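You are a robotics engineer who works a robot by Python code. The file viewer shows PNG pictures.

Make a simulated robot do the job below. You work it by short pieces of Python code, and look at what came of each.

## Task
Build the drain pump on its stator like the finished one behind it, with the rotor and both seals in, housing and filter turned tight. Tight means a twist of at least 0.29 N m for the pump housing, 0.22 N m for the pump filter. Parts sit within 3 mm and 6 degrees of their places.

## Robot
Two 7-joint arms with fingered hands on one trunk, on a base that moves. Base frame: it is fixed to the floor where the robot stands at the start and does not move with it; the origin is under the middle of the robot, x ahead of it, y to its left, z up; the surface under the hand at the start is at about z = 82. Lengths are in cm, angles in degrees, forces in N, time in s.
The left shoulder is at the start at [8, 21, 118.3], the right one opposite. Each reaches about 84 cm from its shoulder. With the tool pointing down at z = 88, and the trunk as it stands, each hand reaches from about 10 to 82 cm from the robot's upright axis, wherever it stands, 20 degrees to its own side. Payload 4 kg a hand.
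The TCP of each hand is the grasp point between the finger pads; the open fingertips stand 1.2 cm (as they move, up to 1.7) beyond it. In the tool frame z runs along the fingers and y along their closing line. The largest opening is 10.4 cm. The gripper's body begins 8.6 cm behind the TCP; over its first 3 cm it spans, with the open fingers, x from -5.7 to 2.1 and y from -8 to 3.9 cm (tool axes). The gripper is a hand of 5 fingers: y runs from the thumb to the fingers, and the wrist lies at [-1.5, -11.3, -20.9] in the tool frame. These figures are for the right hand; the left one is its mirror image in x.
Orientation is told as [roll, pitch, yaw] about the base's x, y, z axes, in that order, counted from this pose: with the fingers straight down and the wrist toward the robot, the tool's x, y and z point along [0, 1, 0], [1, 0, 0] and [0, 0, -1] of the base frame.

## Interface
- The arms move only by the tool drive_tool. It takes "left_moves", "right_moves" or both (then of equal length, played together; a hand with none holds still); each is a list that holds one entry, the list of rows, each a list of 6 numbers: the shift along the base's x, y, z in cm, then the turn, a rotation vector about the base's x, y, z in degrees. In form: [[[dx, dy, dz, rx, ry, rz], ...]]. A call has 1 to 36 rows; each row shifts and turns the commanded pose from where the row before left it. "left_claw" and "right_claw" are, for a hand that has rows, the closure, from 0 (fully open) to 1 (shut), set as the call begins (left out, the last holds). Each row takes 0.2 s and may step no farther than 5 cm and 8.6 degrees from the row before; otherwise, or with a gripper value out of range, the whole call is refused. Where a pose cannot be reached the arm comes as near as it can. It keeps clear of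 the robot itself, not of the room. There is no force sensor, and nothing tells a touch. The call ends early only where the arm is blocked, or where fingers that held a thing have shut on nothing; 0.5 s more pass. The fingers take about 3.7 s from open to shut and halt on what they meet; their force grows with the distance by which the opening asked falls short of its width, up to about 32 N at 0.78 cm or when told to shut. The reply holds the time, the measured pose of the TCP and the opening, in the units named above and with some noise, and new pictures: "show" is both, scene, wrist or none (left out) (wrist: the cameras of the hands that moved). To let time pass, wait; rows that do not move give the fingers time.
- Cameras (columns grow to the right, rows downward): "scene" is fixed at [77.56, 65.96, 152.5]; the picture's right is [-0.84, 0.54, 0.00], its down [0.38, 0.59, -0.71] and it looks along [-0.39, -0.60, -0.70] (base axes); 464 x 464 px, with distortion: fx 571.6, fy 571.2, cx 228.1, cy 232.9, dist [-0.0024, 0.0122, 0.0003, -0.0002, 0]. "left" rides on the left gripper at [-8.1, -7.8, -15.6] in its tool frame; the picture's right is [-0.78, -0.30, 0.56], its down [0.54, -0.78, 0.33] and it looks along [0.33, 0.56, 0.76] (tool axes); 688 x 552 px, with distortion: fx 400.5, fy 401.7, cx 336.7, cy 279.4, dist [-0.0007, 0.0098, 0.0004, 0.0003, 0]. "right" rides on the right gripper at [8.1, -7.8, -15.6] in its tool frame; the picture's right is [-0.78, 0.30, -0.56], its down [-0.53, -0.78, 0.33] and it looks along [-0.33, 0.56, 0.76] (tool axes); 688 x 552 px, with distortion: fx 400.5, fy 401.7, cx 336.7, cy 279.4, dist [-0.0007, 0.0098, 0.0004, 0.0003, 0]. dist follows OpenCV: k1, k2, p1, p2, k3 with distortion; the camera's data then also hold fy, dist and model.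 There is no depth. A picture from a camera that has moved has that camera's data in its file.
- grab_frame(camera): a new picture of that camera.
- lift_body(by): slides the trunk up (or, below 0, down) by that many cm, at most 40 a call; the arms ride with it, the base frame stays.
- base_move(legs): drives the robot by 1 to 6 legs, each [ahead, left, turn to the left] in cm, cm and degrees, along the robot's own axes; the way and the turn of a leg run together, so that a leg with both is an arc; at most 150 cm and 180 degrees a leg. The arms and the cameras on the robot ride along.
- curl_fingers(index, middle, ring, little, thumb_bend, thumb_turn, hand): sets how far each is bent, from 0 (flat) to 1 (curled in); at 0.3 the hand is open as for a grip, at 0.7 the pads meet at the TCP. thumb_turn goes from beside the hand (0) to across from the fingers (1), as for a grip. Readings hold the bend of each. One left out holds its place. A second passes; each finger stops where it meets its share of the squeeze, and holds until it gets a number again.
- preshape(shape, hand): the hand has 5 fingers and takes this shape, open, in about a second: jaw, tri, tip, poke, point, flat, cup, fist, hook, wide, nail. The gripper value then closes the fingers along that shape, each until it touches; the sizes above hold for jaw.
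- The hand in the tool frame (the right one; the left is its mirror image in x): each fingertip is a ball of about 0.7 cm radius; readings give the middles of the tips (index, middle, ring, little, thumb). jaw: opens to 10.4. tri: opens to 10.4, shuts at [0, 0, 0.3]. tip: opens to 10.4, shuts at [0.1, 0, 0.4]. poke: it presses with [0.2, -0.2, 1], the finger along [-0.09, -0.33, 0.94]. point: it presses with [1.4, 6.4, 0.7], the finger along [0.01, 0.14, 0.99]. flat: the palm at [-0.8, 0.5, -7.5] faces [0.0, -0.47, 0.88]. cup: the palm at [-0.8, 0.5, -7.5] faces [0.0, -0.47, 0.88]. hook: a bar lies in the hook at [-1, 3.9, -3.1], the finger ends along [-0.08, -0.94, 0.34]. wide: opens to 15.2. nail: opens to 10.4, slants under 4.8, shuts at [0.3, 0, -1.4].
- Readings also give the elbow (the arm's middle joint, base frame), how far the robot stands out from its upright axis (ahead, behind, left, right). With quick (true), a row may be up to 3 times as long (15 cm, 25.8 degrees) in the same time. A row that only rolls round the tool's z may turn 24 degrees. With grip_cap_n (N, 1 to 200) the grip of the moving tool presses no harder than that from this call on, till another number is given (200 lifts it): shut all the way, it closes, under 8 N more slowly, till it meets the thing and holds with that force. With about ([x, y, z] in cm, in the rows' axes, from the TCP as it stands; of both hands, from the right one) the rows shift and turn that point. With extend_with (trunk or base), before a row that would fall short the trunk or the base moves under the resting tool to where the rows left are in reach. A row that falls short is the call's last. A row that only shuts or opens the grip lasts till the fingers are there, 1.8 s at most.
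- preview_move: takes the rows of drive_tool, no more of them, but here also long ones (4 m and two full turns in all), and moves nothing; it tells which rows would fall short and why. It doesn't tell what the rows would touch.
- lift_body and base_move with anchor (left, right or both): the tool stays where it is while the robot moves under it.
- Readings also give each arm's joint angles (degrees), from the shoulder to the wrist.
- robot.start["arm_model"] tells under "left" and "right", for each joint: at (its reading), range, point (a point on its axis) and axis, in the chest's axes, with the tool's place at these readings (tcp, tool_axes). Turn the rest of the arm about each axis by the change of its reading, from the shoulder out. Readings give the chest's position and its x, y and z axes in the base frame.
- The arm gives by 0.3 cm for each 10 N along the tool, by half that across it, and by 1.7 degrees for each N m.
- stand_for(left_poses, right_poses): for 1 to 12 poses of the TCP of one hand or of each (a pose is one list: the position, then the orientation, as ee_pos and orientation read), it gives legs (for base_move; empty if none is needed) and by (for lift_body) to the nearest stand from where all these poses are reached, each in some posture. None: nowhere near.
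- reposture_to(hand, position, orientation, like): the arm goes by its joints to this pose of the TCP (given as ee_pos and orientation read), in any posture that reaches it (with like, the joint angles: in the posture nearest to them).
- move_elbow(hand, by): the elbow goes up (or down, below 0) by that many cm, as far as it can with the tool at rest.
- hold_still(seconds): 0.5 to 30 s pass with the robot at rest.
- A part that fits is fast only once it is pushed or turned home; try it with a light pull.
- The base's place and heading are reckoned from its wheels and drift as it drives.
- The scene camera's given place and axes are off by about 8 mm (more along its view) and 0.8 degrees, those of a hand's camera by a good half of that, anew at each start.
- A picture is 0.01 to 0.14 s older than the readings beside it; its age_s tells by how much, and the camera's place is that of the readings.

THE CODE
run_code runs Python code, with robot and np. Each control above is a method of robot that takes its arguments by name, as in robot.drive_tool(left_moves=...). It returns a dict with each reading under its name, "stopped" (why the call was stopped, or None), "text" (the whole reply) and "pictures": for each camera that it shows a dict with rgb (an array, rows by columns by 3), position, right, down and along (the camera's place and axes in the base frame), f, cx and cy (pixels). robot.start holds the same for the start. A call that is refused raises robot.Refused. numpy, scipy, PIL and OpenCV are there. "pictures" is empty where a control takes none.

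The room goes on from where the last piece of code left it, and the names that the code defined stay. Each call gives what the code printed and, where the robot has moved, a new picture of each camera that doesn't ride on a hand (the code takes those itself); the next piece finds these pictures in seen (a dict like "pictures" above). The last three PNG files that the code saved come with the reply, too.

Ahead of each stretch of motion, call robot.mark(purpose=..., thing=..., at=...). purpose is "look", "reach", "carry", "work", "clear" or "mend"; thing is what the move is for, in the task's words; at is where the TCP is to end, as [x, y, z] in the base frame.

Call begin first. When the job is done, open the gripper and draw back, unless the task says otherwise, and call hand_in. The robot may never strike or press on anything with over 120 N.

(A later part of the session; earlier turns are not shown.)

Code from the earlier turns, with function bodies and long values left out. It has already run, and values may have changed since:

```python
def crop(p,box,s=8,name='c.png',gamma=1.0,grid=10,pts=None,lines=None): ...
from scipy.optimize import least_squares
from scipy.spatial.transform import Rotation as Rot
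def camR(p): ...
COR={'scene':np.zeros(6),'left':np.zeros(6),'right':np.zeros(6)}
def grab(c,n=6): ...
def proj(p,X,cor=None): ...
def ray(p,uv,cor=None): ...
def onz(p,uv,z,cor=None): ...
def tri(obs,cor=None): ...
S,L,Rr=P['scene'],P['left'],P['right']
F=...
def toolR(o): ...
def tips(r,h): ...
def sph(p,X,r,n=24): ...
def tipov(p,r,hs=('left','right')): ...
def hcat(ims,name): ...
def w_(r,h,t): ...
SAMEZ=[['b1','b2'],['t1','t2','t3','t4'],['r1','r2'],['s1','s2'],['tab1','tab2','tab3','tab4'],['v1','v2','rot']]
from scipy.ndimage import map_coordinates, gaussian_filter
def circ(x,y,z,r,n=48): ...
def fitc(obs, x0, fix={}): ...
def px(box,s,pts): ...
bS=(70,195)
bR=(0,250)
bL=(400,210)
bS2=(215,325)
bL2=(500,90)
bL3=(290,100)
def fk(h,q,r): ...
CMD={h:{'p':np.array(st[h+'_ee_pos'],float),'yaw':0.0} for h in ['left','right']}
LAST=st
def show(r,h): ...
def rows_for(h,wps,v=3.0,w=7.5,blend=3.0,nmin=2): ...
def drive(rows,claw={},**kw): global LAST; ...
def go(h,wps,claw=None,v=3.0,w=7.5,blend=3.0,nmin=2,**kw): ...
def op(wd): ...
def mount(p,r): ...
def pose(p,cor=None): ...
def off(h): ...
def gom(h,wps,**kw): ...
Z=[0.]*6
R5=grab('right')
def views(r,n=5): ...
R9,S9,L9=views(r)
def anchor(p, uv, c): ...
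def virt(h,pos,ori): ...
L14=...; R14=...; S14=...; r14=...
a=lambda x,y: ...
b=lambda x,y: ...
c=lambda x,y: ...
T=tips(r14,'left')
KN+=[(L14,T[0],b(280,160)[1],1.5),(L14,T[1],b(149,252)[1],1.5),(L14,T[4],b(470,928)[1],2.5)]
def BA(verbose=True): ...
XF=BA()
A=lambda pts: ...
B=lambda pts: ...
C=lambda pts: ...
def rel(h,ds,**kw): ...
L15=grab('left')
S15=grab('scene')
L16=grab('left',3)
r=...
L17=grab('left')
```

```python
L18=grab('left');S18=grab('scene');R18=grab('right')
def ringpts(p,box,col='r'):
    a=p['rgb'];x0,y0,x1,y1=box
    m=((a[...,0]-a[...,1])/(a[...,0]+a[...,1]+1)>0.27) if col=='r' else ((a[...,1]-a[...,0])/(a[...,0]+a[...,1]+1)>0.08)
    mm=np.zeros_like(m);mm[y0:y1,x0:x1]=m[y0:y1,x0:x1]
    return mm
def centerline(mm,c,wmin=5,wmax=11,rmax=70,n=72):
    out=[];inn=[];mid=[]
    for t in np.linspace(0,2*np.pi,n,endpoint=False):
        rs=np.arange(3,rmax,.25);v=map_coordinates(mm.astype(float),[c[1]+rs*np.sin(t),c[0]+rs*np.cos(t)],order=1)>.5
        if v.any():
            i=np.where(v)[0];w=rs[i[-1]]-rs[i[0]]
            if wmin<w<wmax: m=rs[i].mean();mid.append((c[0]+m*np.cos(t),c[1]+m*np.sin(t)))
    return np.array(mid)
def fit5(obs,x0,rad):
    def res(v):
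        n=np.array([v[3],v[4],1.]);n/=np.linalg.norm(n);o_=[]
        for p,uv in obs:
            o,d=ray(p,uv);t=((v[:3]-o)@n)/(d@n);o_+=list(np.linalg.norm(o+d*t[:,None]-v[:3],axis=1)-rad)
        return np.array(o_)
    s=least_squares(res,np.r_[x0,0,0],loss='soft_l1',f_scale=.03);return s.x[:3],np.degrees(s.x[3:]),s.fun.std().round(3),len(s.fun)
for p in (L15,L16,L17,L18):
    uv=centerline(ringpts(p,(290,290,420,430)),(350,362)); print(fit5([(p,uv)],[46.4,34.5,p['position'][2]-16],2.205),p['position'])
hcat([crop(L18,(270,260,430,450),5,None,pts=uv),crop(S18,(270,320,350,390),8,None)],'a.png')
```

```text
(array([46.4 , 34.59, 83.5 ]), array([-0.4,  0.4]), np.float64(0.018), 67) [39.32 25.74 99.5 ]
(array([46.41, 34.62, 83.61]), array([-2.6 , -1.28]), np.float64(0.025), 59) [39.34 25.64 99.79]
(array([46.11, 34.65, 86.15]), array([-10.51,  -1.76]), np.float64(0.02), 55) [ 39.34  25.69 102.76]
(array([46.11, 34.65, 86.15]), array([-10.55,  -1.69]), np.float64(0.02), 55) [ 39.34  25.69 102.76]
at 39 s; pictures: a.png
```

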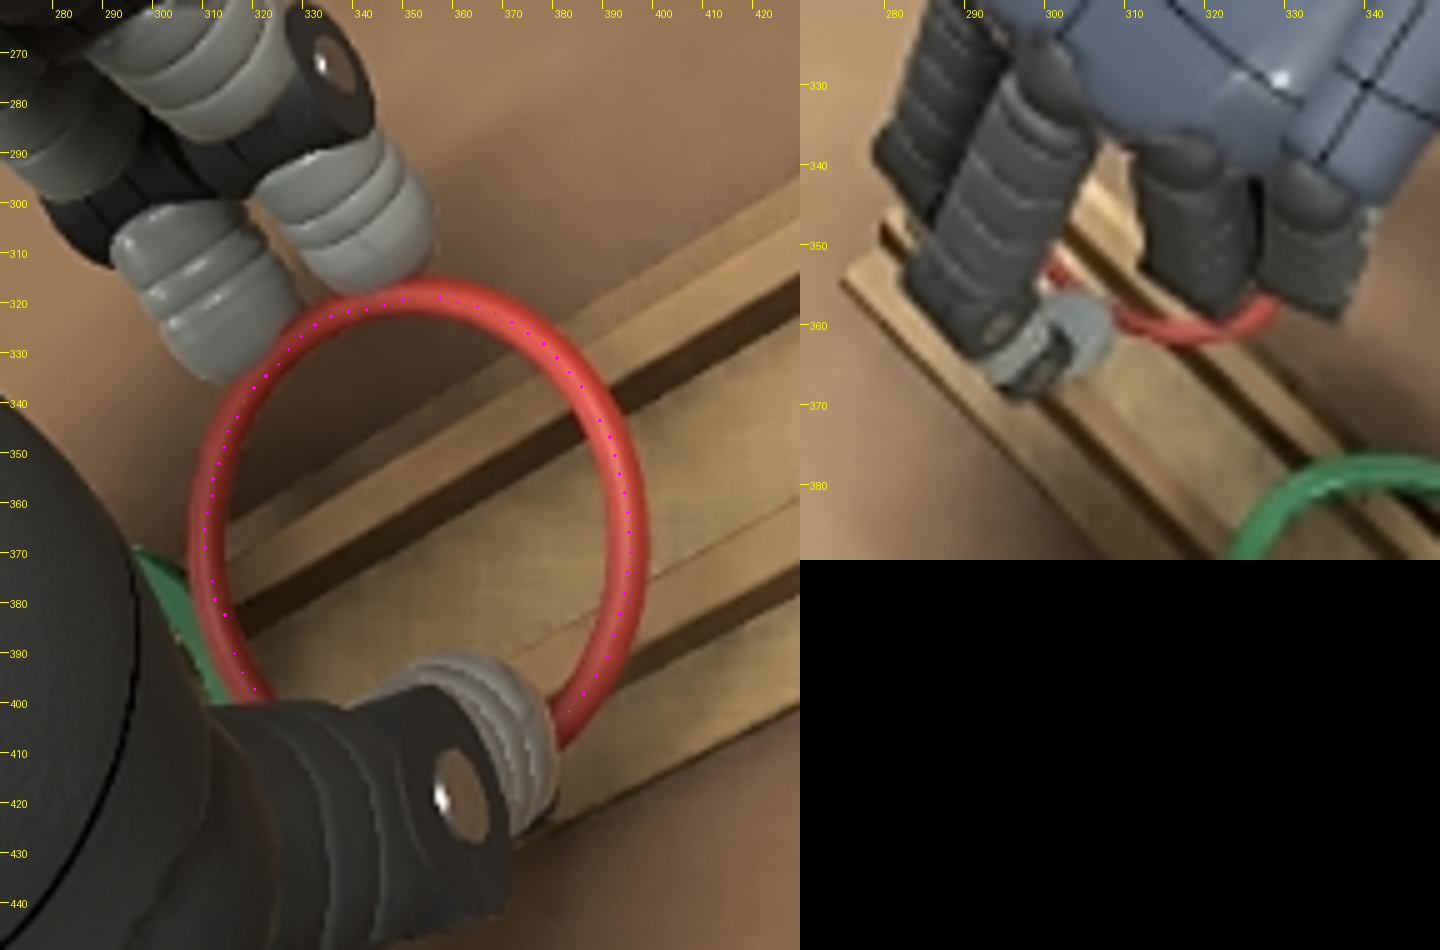

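```python
uv=centerline(ringpts(L18,(290,290,420,430)),(350,362))
def ell(x,y,z,a,b,n=48,yaw=4.8):
    t=np.linspace(0,2*np.pi,n,endpoint=False); return np.c_[a*np.cos(t),b*np.sin(t),0*t]@Rot.from_euler('z',yaw,degrees=True).as_matrix().T+[x,y,z]
def fite(p,uv,z,yaw=4.8):
    Q=onz(p,uv,z)[:,:2];M=Rot.from_euler('z',yaw,degrees=True).as_matrix()[:2,:2]
    s=least_squares(lambda v:(np.linalg.norm((Q-v[:2])@M/v[2:],axis=1)-1)*2.2,np.r_[Q.mean(0),2.2,2.2],loss='soft_l1',f_scale=.03);return s.x,s.fun.std().round(3)
for z in (86.2,86.4,86.6,86.8): print(z,fite(L18,uv,z))
e,_=fite(L18,uv,86.5)
c1=circ(0,0,0,2.205);c1=c1@Rot.from_euler('y',-10.5,degrees=True).as_matrix().T+[46.11,34.65,86.15]
hcat([crop(S18,(285,335,345,380),12,None,pts=proj(S18,c1)),crop(S18,(285,335,345,380),12,None,pts=proj(S18,ell(e[0],e[1],86.5,e[2],e[3])))],'a.png')
print(proj(R18,c1[::8]))
crop(R18,(0,0,80,90),12,'b.png',pts=proj(R18,c1))
```

```text
86.2 (array([46.03, 34.7 ,  2.45,  2.28]), np.float64(0.061))
86.4 (array([45.95, 34.6 ,  2.41,  2.25]), np.float64(0.061))
86.6 (array([45.87, 34.49,  2.38,  2.22]), np.float64(0.061))
86.8 (array([45.79, 34.38,  2.35,  2.19]), np.float64(0.061))
[[-11.92  -6.68]
 [-31.47 -21.1 ]
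 [-61.48 -30.84]
 [-72.15 -25.42]
 [-50.37  -9.59]
 [-20.27  -0.66]]
at 39 s; pictures: a.png, b.png
```

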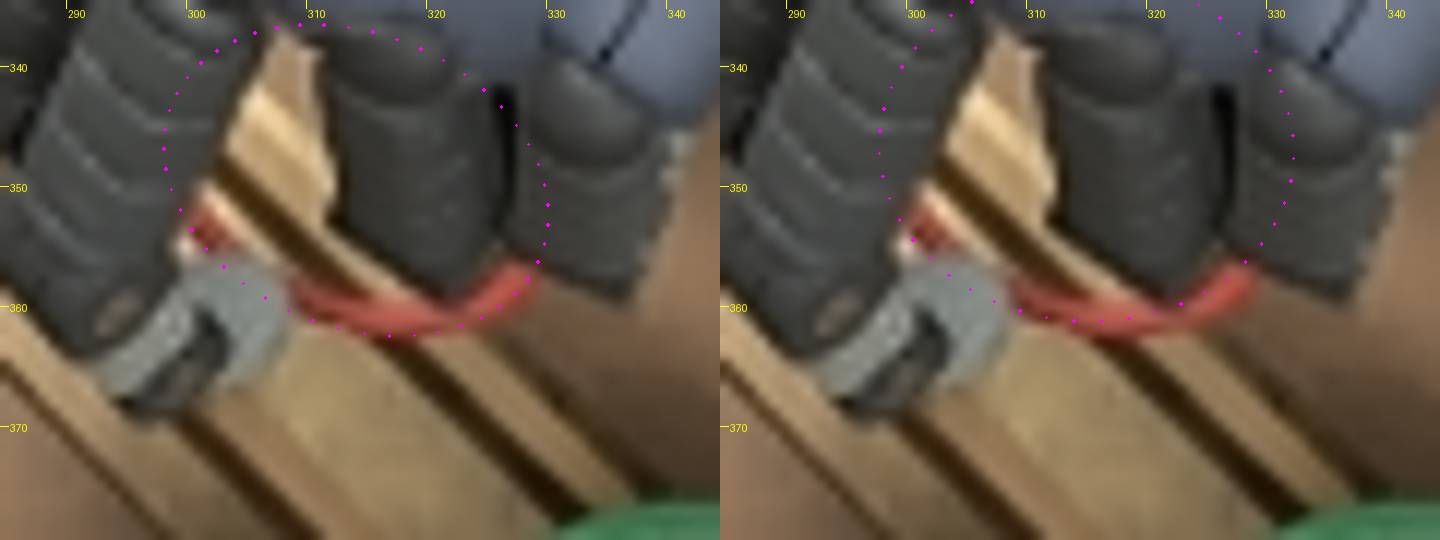

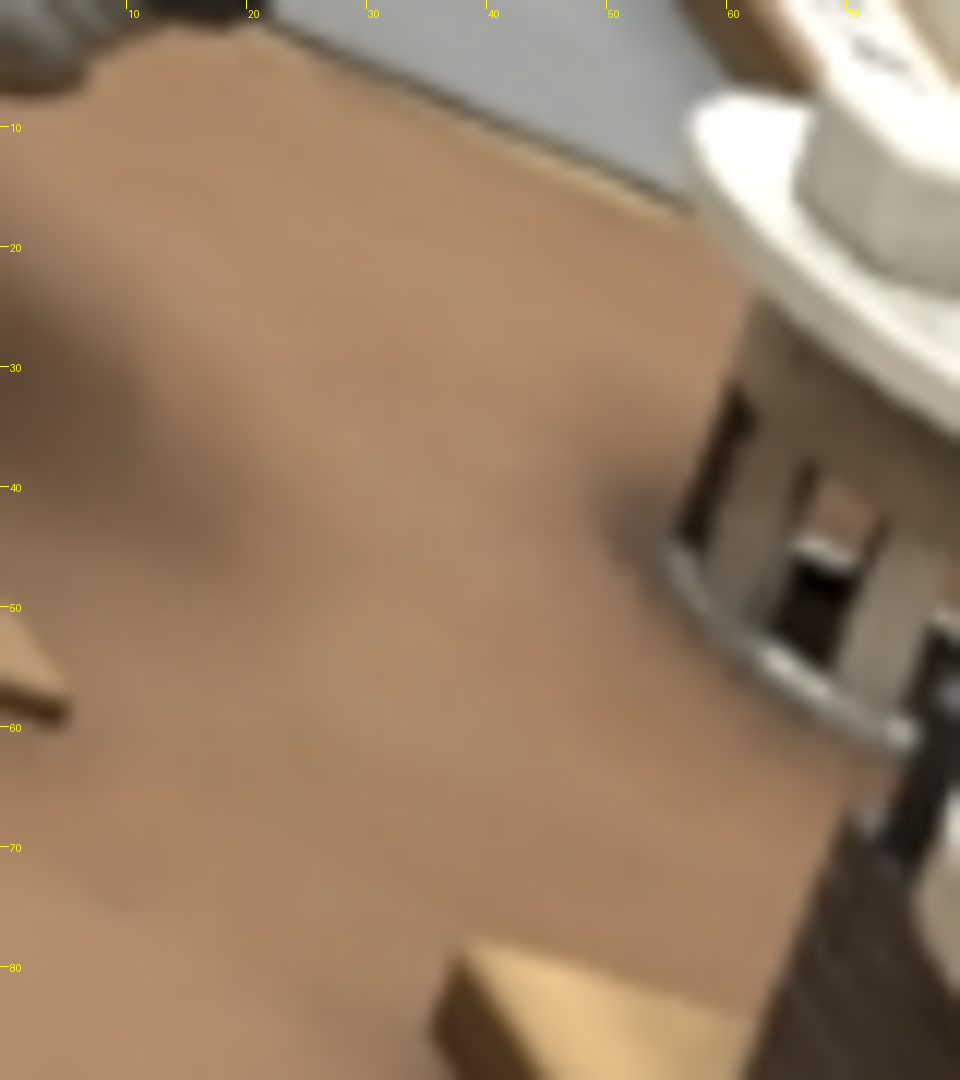

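```python
TILT=np.zeros(3)
def goL(wps,tilt=None,claw=None,v=3.0,w=7.5,blend=3.0,nmin=2,prev=False,quiet=False,**kw):
    global TILT,LAST
    rows=rows_for('left',wps,v,w,blend,nmin); t1=TILT if tilt is None else np.array(tilt,float)
    m=np.array([max(np.linalg.norm(x[:3])/v,abs(x[5])/w)+1e-9 for x in rows]); s=np.r_[0,np.cumsum(m)]/m.sum()
    ys=CMD['left']['yaw']+np.r_[0,np.cumsum([x[5] for x in rows])]
    Rs=[Rot.from_rotvec(TILT+(t1-TILT)*k,degrees=True)*Rot.from_euler('z',y,degrees=True) for k,y in zip(s,ys)]
    for i,x in enumerate(rows): x[3:]=[float(q) for q in (Rs[i+1]*Rs[i].inv()).as_rotvec(degrees=True)]
    if prev:
        print(len(rows),robot.preview_move(left_moves=[rows])['text'][:500]);return
    a=dict(kw)
    if claw is not None:a['left_claw']=float(claw)
    r=robot.drive_tool(left_moves=[rows],**a);LAST=r
    CMD['left']['p']=np.array(wps[-1][:3],float);CMD['left']['yaw']=float(wps[-1][3]);TILT=t1
    if not quiet: show(r,'left')
    if r['stopped'] or 'short' in r['text']:print(r['text'])
    return r
def relL(ds,**kw):
    c=CMD['left']; b=np.r_[c['p'],c['yaw']]; return goL([b+np.array(d) for d in ds],**kw)
r=goL([[49,31.5,93.3,4.8],[56.3,22.25,93.6,4.8],[56.3,22.25,91.7,4.8]],tilt=[-1.5,10.4,0],v=2.0,blend=2)
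R19,S19,L19=views(r);mount(L19,r);r19=r;COR[id(R19)]=COR[id(R14)]
uv=centerline(ringpts(L19,(290,290,420,430)),(350,362)); print(fit5([(L19,uv)],[55.5,22.2,91],2.205))
TB=np.array([XF['tab%d'%i] for i in (1,2,3,4)]+[XF['rot2']])
crop(L19,(270,260,490,480),5,'a.png',pts=proj(L19,np.vstack([TB,circ(55.56,22.21,87.62,2.9)])))
hcat([crop(S19,(165,265,250,345),8,None),crop(R19,(65,20,165,120),7,None,pts=proj(R19,TB))],'b.png')
```

```text
t 41.6 stop None | pos [56.04, 22.22, 91.8] cmd [56.3  22.25 91.7 ] 4.8 ori [-0.4, 10.5, 5.0] w 3.42
   tips [[-0.89, 2.31, 0.34], [0.94, 2.32, 0.44], [2.53, -0.4, -6.53], [3.66, -0.53, -7.01], [0.07, -2.49, 0.35]] bend [0.58, 0.58, 1.0, 1.0, 0.56, 1.0] q [37.5, 54.4, -54.4, 87.5, 34.0, -93.4, 29.2] chest [0.35, 0.01, 118.25]
mount [ -8.2   -7.78 -15.47] [[-0.7758, -0.2975, 0.5564], [0.5361, -0.7758, 0.3327], [0.3327, 0.5564, 0.7614]] fk [55.88 22.02 91.89]
(array([55.59, 22.23, 90.97]), array([1.51, 0.49]), np.float64(0.015), 55)
at 42 s; pictures: scene, a.png, b.png
```

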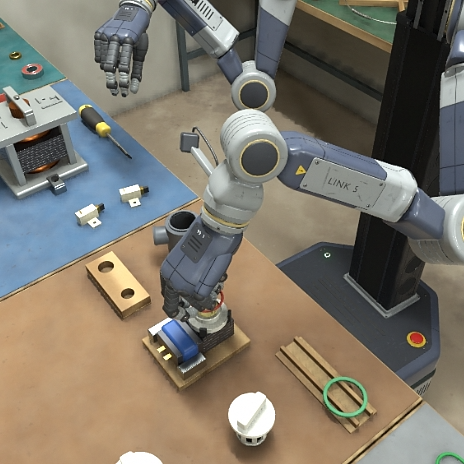

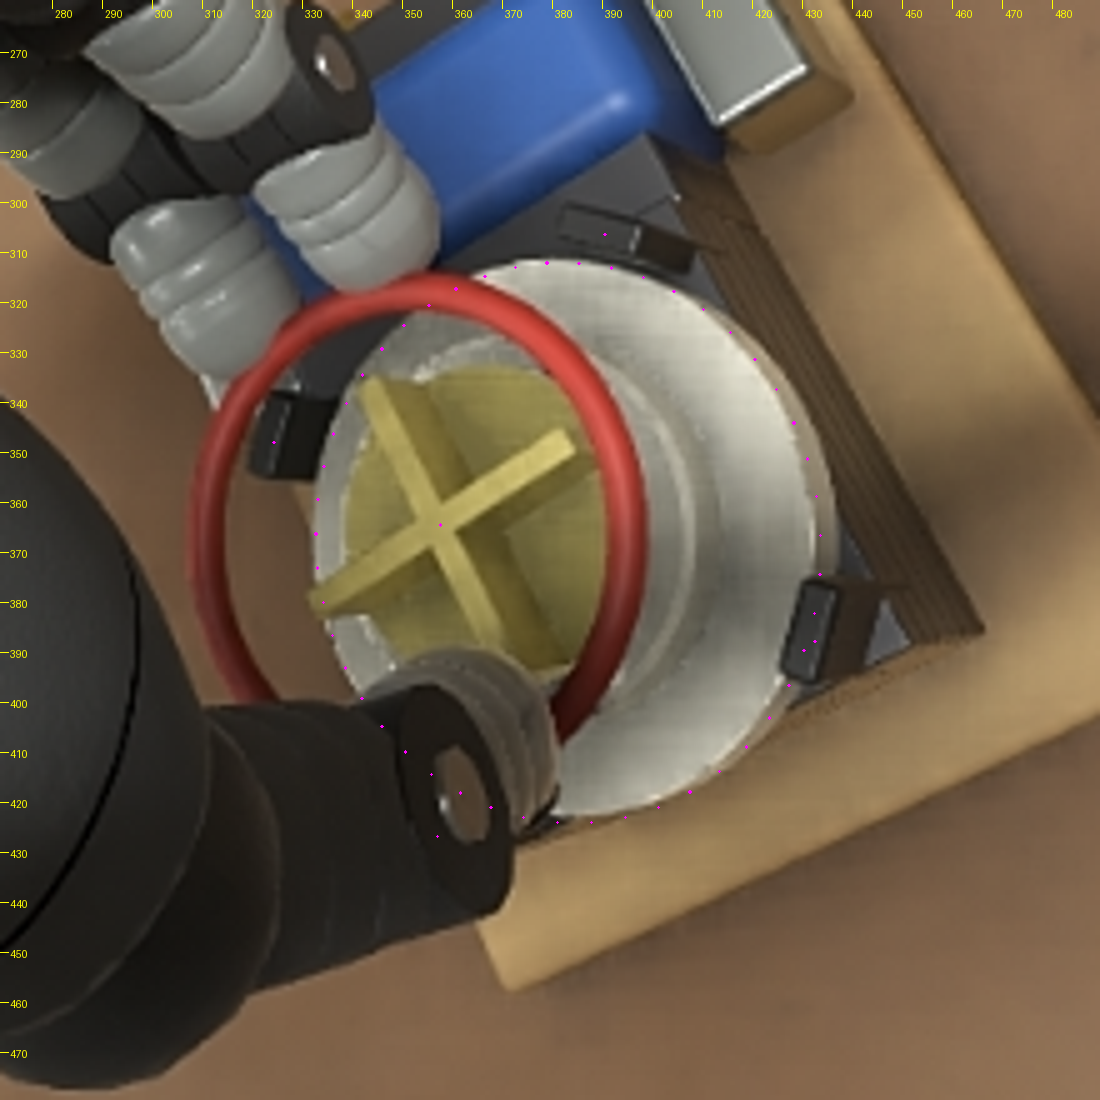

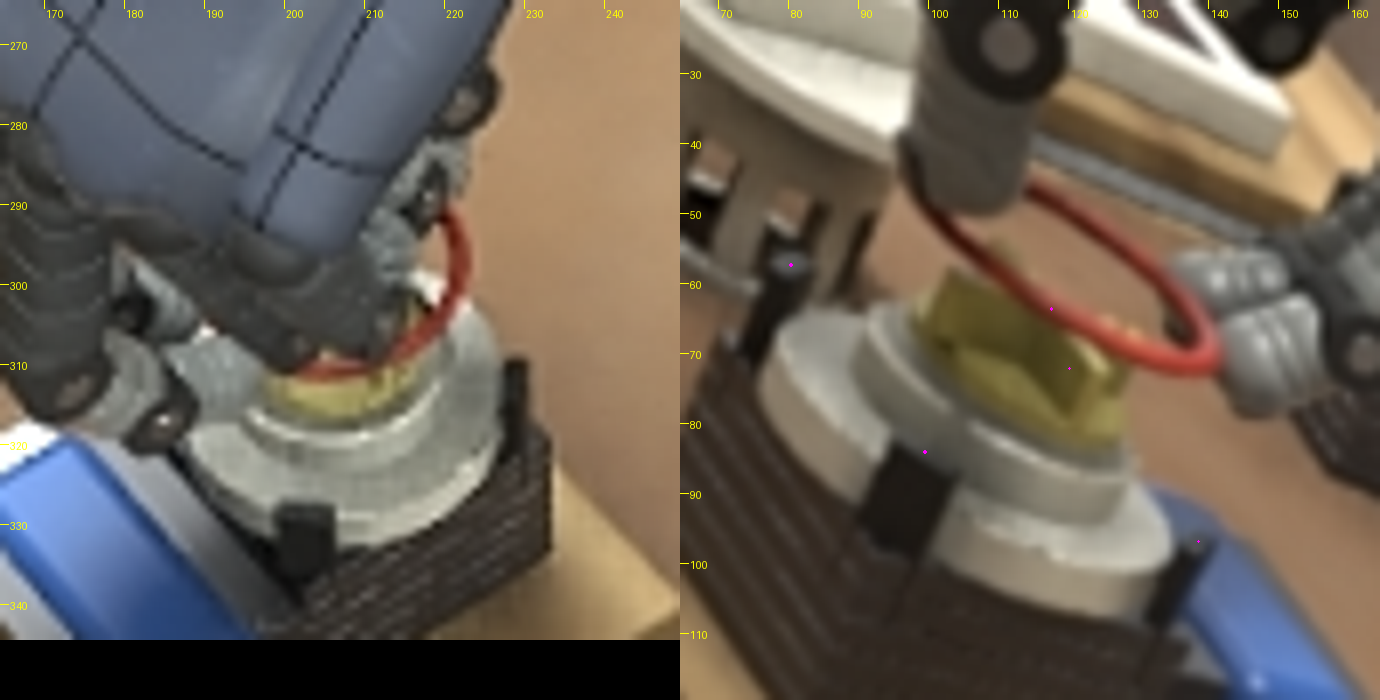

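```python
r=relL([[0,0.03,-1.0,0]],v=.6)
L20=grab('left',3)
uv=centerline(ringpts(L20,(290,290,420,430)),(350,362)); f=fit5([(L20,uv)],[55.5,22.2,90],2.205);print(f)
r=drive({'left':[Z]},{'left':op(5.2)})
R21,S21,L21=views(r);COR[id(R21)]=COR[id(R14)]
hcat([crop(L20,(280,270,470,460),3,None),crop(L21,(280,270,470,460),5,None,gamma=.8)],'a.png')
hcat([crop(S21,(165,265,250,345),8,None),crop(R21,(65,20,165,120),7,None)],'b.png')
```

```text
t 42.7 stop None | pos [56.1, 22.26, 90.79] cmd [56.3  22.28 90.7 ] 4.8 ori [-0.4, 10.6, 5.0] w 3.31
   tips [[-0.89, 2.31, 0.34], [0.94, 2.32, 0.44], [2.53, -0.4, -6.53], [3.66, -0.53, -7.01], [-0.25, -2.62, 0.31]] bend [0.58, 0.58, 1.0, 1.0, 0.57, 1.0] q [37.8, 53.2, -54.9, 87.1, 33.1, -92.2, 28.8] chest [0.35, 0.02, 118.25]
(array([55.53, 22.38, 89.87]), array([1.22, 0.31]), np.float64(0.012), 52)
t 44.2 stop None | pos [56.06, 22.23, 90.82] cmd [56.3  22.28 90.7 ] 4.8 ori [-0.4, 10.5, 5.0] w 5.18
   tips [[-0.8, 3.35, 0.42], [0.96, 3.38, 0.4], [2.55, -0.62, -5.63], [3.58, -0.91, -6.28], [-0.04, -3.39, 0.26]] bend [0.5, 0.5, 0.96, 0.97, 0.5, 1.0] q [37.8, 53.1, -54.9, 87.2, 33.1, -92.2, 28.9] chest [0.35, 0.02, 118.25]
at 44 s; pictures: scene, a.png, b.png
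```

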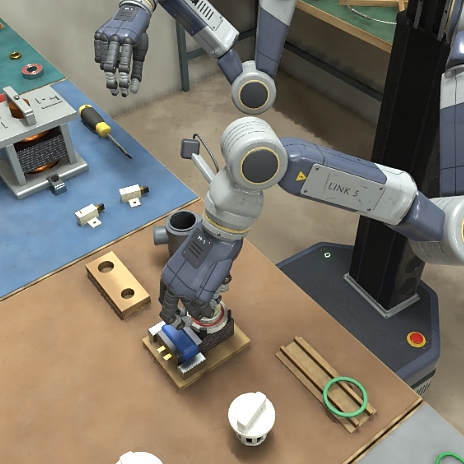

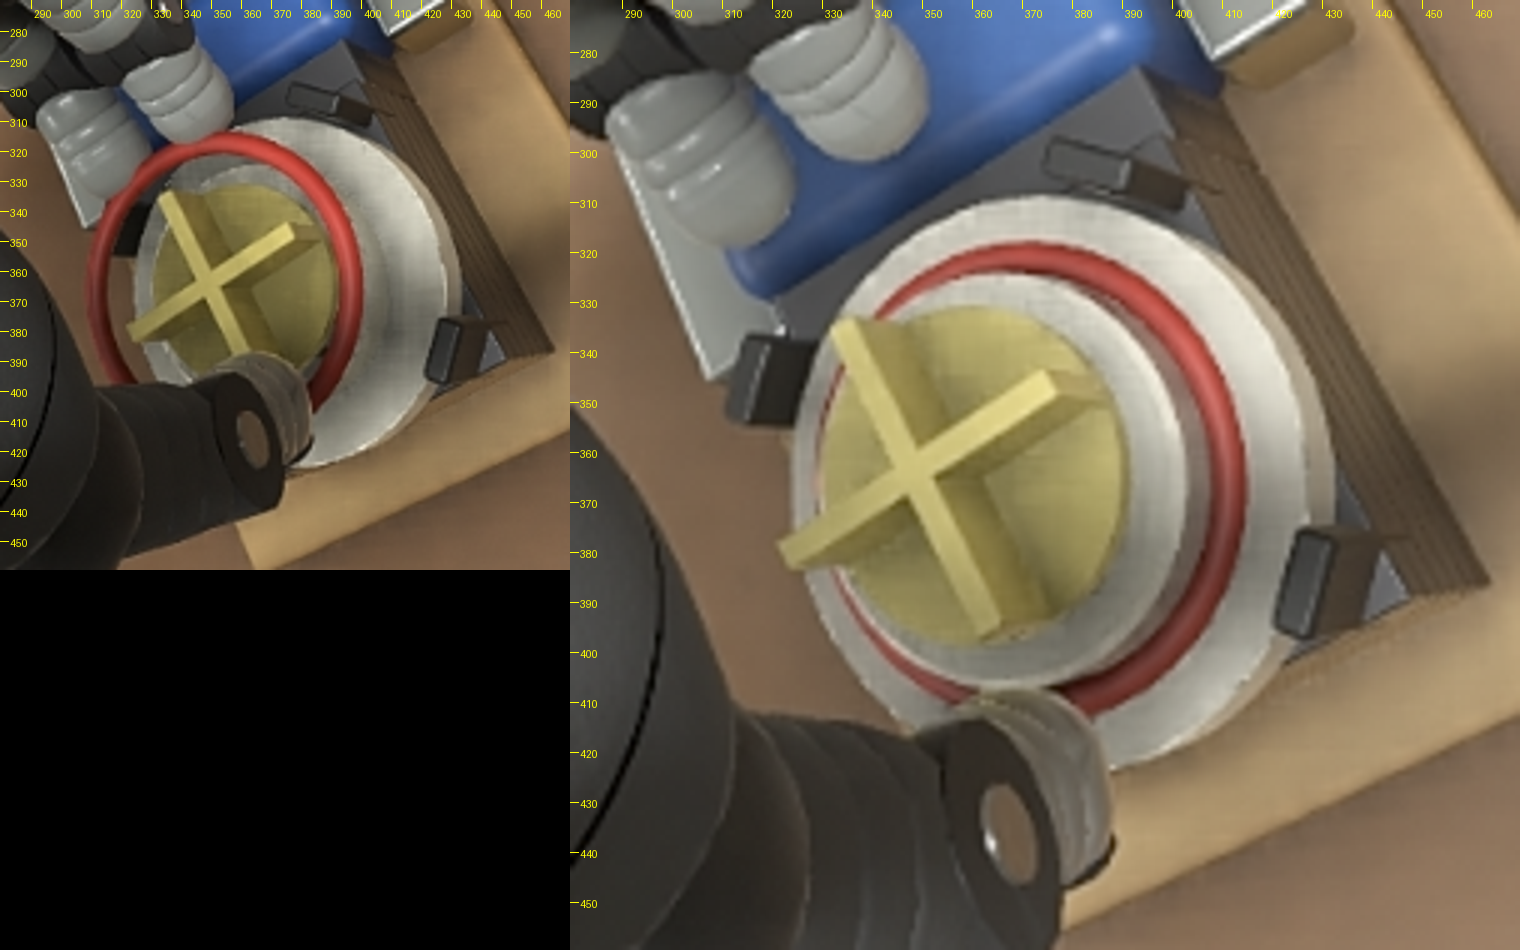

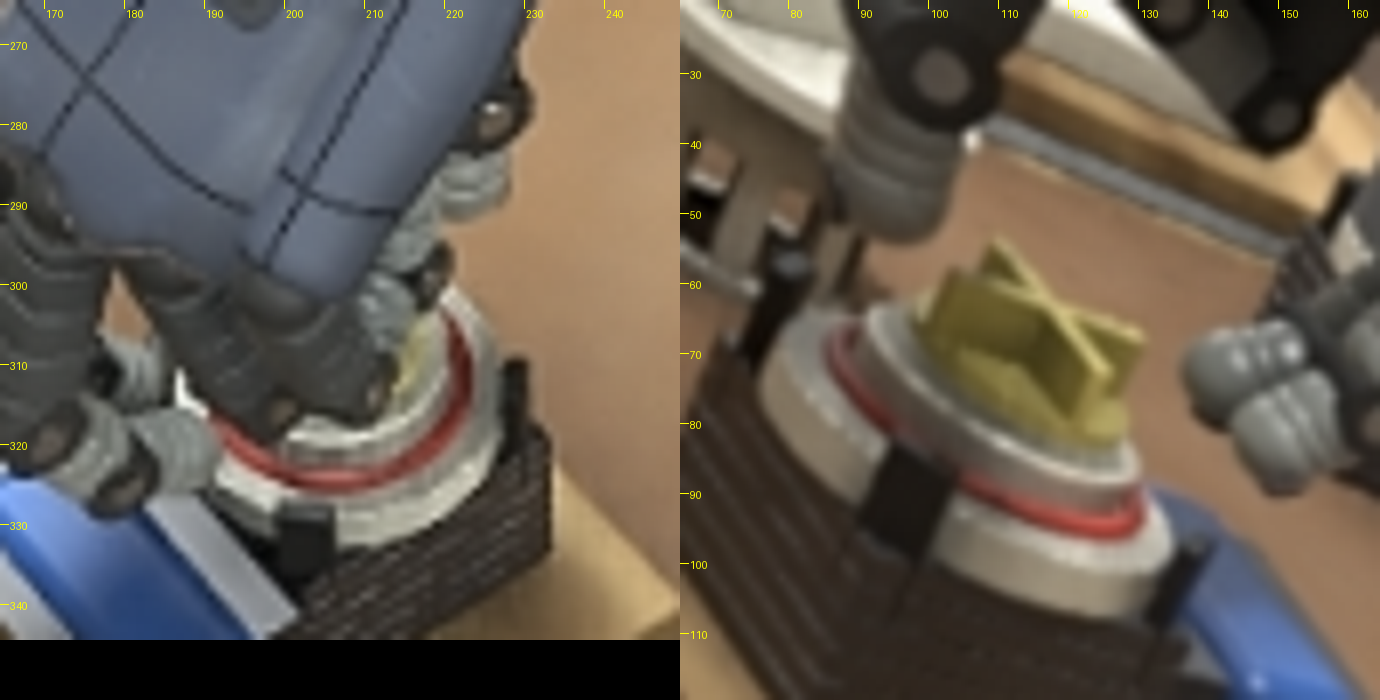

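```python
wp=[[56.3,22.28,95,12],[50.5,6.42,95.5,94],[50.5,6.42,92.3,100]]
goL(wp,tilt=[0,0,0],v=2.5,blend=2.5,prev=True)
pr=robot.preview_move(left_moves=[[[0,0,4,1.5,-10.4,0],[-5.8,-15.9,0,0,0,95],[0,0,-5.5,0,0,0],[0,0,10,0,0,0],[5.3,15.9,0,0,0,30],[0,0,-4.5,0,0,0]]+[[0,0,0,0,0,-20]]*16]);print(pr['text'][:600])
```

```text
16 every row is in reach
left fingertips at the last pose, as now bent (base frame): [[50.6, 9.8, 92.0], [48.8, 9.4, 92.0], [47.9, 5.2, 98.0], [46.9, 4.8, 98.7], [50.9, 3.0, 92.1]]
left hand would fall short: row 22 (row 22: joint 3, 6 at its end (1 is at the shoulder); short by 0.2 cm and 20.0 degrees; another posture of the arm reaches the last pose; with extend_with the robot looks for a place from which the rows are in reach)
left fingertips at the last pose, as now bent (base frame): [[52.5, 23.7, 94.4], [52.2, 21.9, 94.4], [55.8, 19.6, 100.4], [55.8, 18.5, 101.1], [58.9, 21.6, 94.5]]
at 44 s; pictures: scene
```

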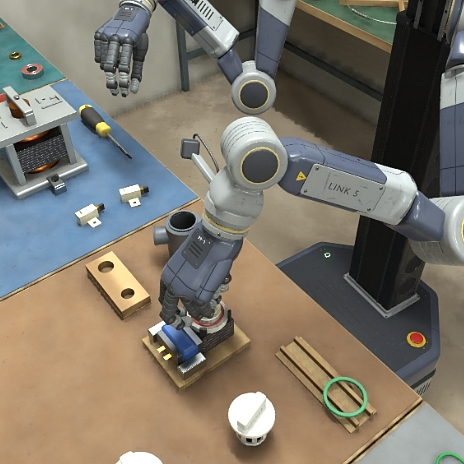

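```python
robot.mark(purpose='reach',thing='pump housing',at=[50.3,6.4,89.2])
r=goL(wp,tilt=[0,0,0],v=2.5,blend=2.5,claw=op(7.6)); print(r['left_elbow'])
R22,S22,L22=views(r);mount(L22,r);r22=r;COR[id(R22)]=COR[id(R14)]
hm=np.vstack([circ(50.32,6.37,89.9,2.88),circ(50.32,6.37,90.35,2.05)])
crop(L22,(200,200,520,520),3,'a.png',grid=20,gamma=.7,pts=np.vstack([proj(L22,hm),tipov(L22,r,['left'])]))
hcat([crop(S22,(135,170,235,280),7,None,pts=proj(S22,hm)),crop(R22,(30,60,210,240),4,None,pts=np.vstack([proj(R22,hm),tipov(R22,r,['left'])]))],'b.png')
```

```text
t 48.4 stop None | pos [50.21, 6.29, 92.39] cmd [50.5   6.42 92.3 ] 100.0 ori [0.1, 0.1, 99.9] w 7.56
   tips [[-0.97, 4.54, 0.45], [0.94, 4.45, 0.4], [2.44, -0.72, -5.48], [3.65, -0.9, -6.22], [0.0, -4.58, 0.26]] bend [0.41, 0.41, 0.95, 0.97, 0.41, 0.99] q [-3.1, 93.8, -108.2, 59.8, 90.4, -111.1, 159.8] chest [0.33, -0.09, 118.34]
[38.09, 21.23, 120.89]
mount [ -8.13  -7.73 -15.4 ] [[-0.7752, -0.2967, 0.5577], [0.5352, -0.7775, 0.3302], [0.3357, 0.5545, 0.7615]] fk [50.    6.13 92.49]
at 48 s; pictures: scene, a.png, b.png
```

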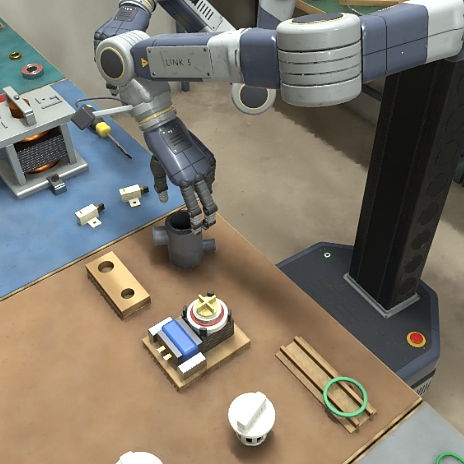

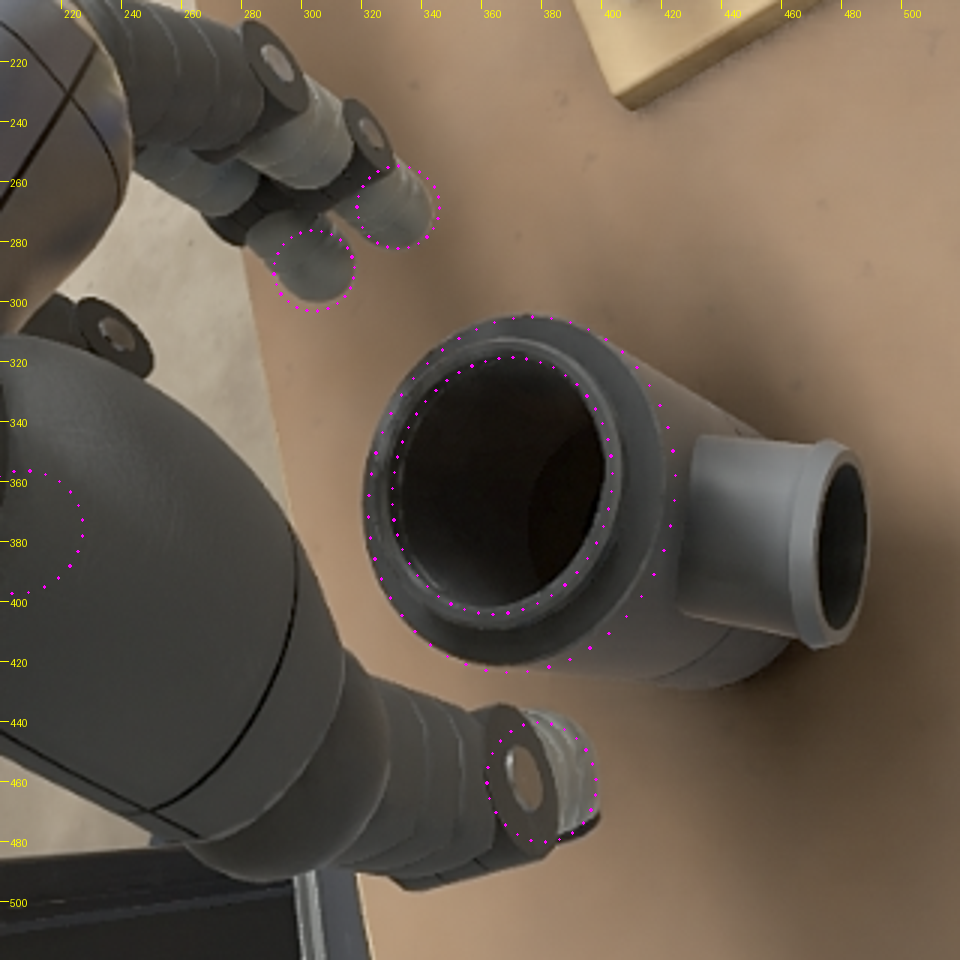

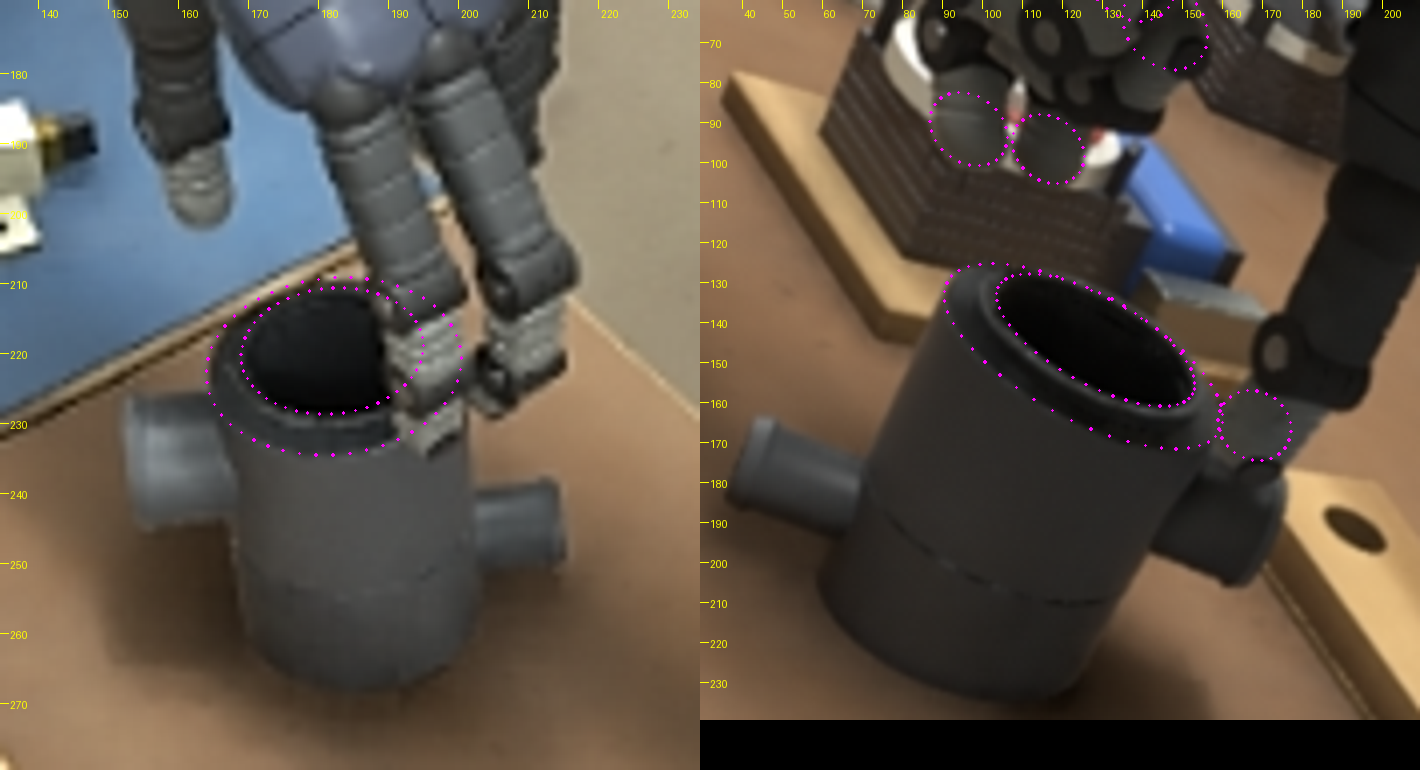

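```python
r=relL([[.07,.09,-3.2,0]],v=1.5)
r=drive({'left':[Z]},{'left':1.0},grip_cap_n=15)
R23,S23,L23=views(r,4);mount(L23,r);r23=r;COR[id(R23)]=COR[id(R14)]
hcat([crop(L23,(240,230,500,490),3,None,grid=20,gamma=.6),crop(R23,(30,80,210,260),4,None,gamma=.6)],'a.png')
wp=[[50.57,6.51,96,100],[53,14,99.3,114],[55.85,22.33,99.3,130],[55.85,22.33,97.7,130]]
goL(wp,v=2.2,blend=2.5,prev=True)
```

```text
t 49.5 stop None | pos [50.36, 6.5, 89.07] cmd [50.57  6.51 89.1 ] 100.0 ori [0.1, 0.1, 99.9] w 7.56
   tips [[-0.97, 4.54, 0.45], [0.94, 4.45, 0.4], [2.44, -0.72, -5.48], [3.65, -0.9, -6.22], [0.0, -4.58, 0.26]] bend [0.41, 0.41, 0.95, 0.97, 0.41, 0.99] q [-4.2, 92.0, -113.0, 58.4, 91.8, -106.4, 160.0] chest [0.33, -0.08, 118.37]
t 51.4 stop None | pos [50.32, 6.45, 89.06] cmd [50.57  6.51 89.1 ] 100.0 ori [0.1, 0.1, 99.9] w 4.84
   tips [[-0.92, 3.03, 0.35], [0.82, 3.15, 0.4], [2.58, -0.74, -6.1], [3.57, -0.76, -6.7], [0.04, -3.54, 0.34]] bend [0.52, 0.52, 0.99, 1.0, 0.51, 1.0] q [-4.2, 92.0, -113.0, 58.5, 91.8, -106.4, 160.1] chest [0.33, -0.09, 118.37]
mount [ -8.    -7.72 -15.58] [[-0.775, -0.2968, 0.5579], [0.536, -0.7765, 0.3314], [0.3348, 0.5559, 0.7609]] fk [50.05  6.32 89.34]
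14 every row is in reach
left fingertips at the last pose, as now bent (base frame): [[54.4, 25.1, 97.3], [53.0, 24.1, 97.3], [54.2, 20.1, 103.8], [53.3, 19.4, 104.4], [57.9, 19.6, 97.4]]
at 51 s; pictures: scene, a.png
```

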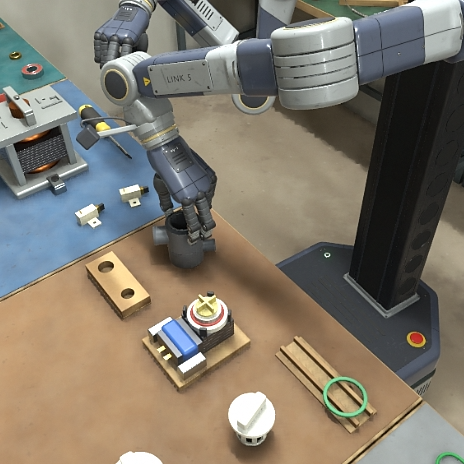

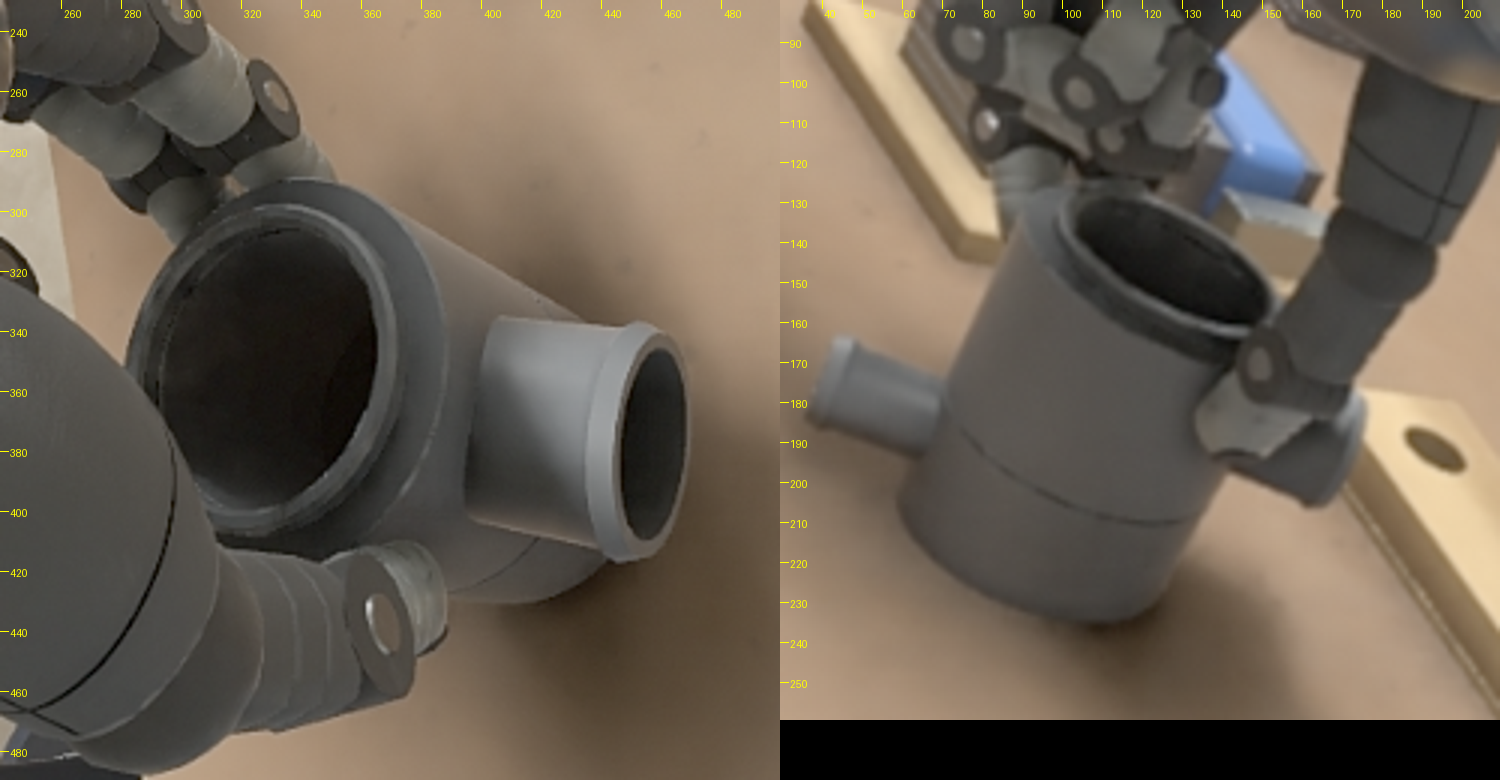

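```python
robot.mark(purpose='carry',thing='pump housing',at=[55.6,22.2,94.8])
wp[-1][2]=98.0
r=goL(wp,v=2.2,blend=2.5)
R24,S24,L24=views(r,6);mount(L24,r);r24=r;COR[id(R24)]=COR[id(R14)]
crop(L24,(250,240,510,480),5,'a.png',grid=20,gamma=.6,pts=proj(L24,TB))
crop(S24,(160,230,250,350),10,'b.png',gamma=.7)
crop(R24,(60,0,190,120),9,'c.png',gamma=.7,pts=proj(R24,TB))
```

```text
t 55.0 stop None | pos [55.71, 22.14, 98.13] cmd [55.85 22.33 98.  ] 130.0 ori [-0.1, -0.3, 130.0] w 4.81
   tips [[-0.92, 3.03, 0.35], [0.88, 3.09, 0.43], [2.55, -0.43, -6.58], [3.69, -0.59, -7.0], [0.06, -3.51, 0.33]] bend [0.52, 0.52, 1.0, 1.0, 0.51, 1.0] q [9.7, 102.4, -120.1, 43.9, 106.1, -113.6, 156.2] chest [0.24, 0.03, 118.27]
mount [ -8.01  -7.71 -15.58] [[-0.7748, -0.2982, 0.5574], [0.537, -0.7756, 0.3316], [0.3335, 0.5563, 0.7611]] fk [55.28 22.01 98.26]
at 55 s; pictures: scene, a.png, b.png, c.png
```

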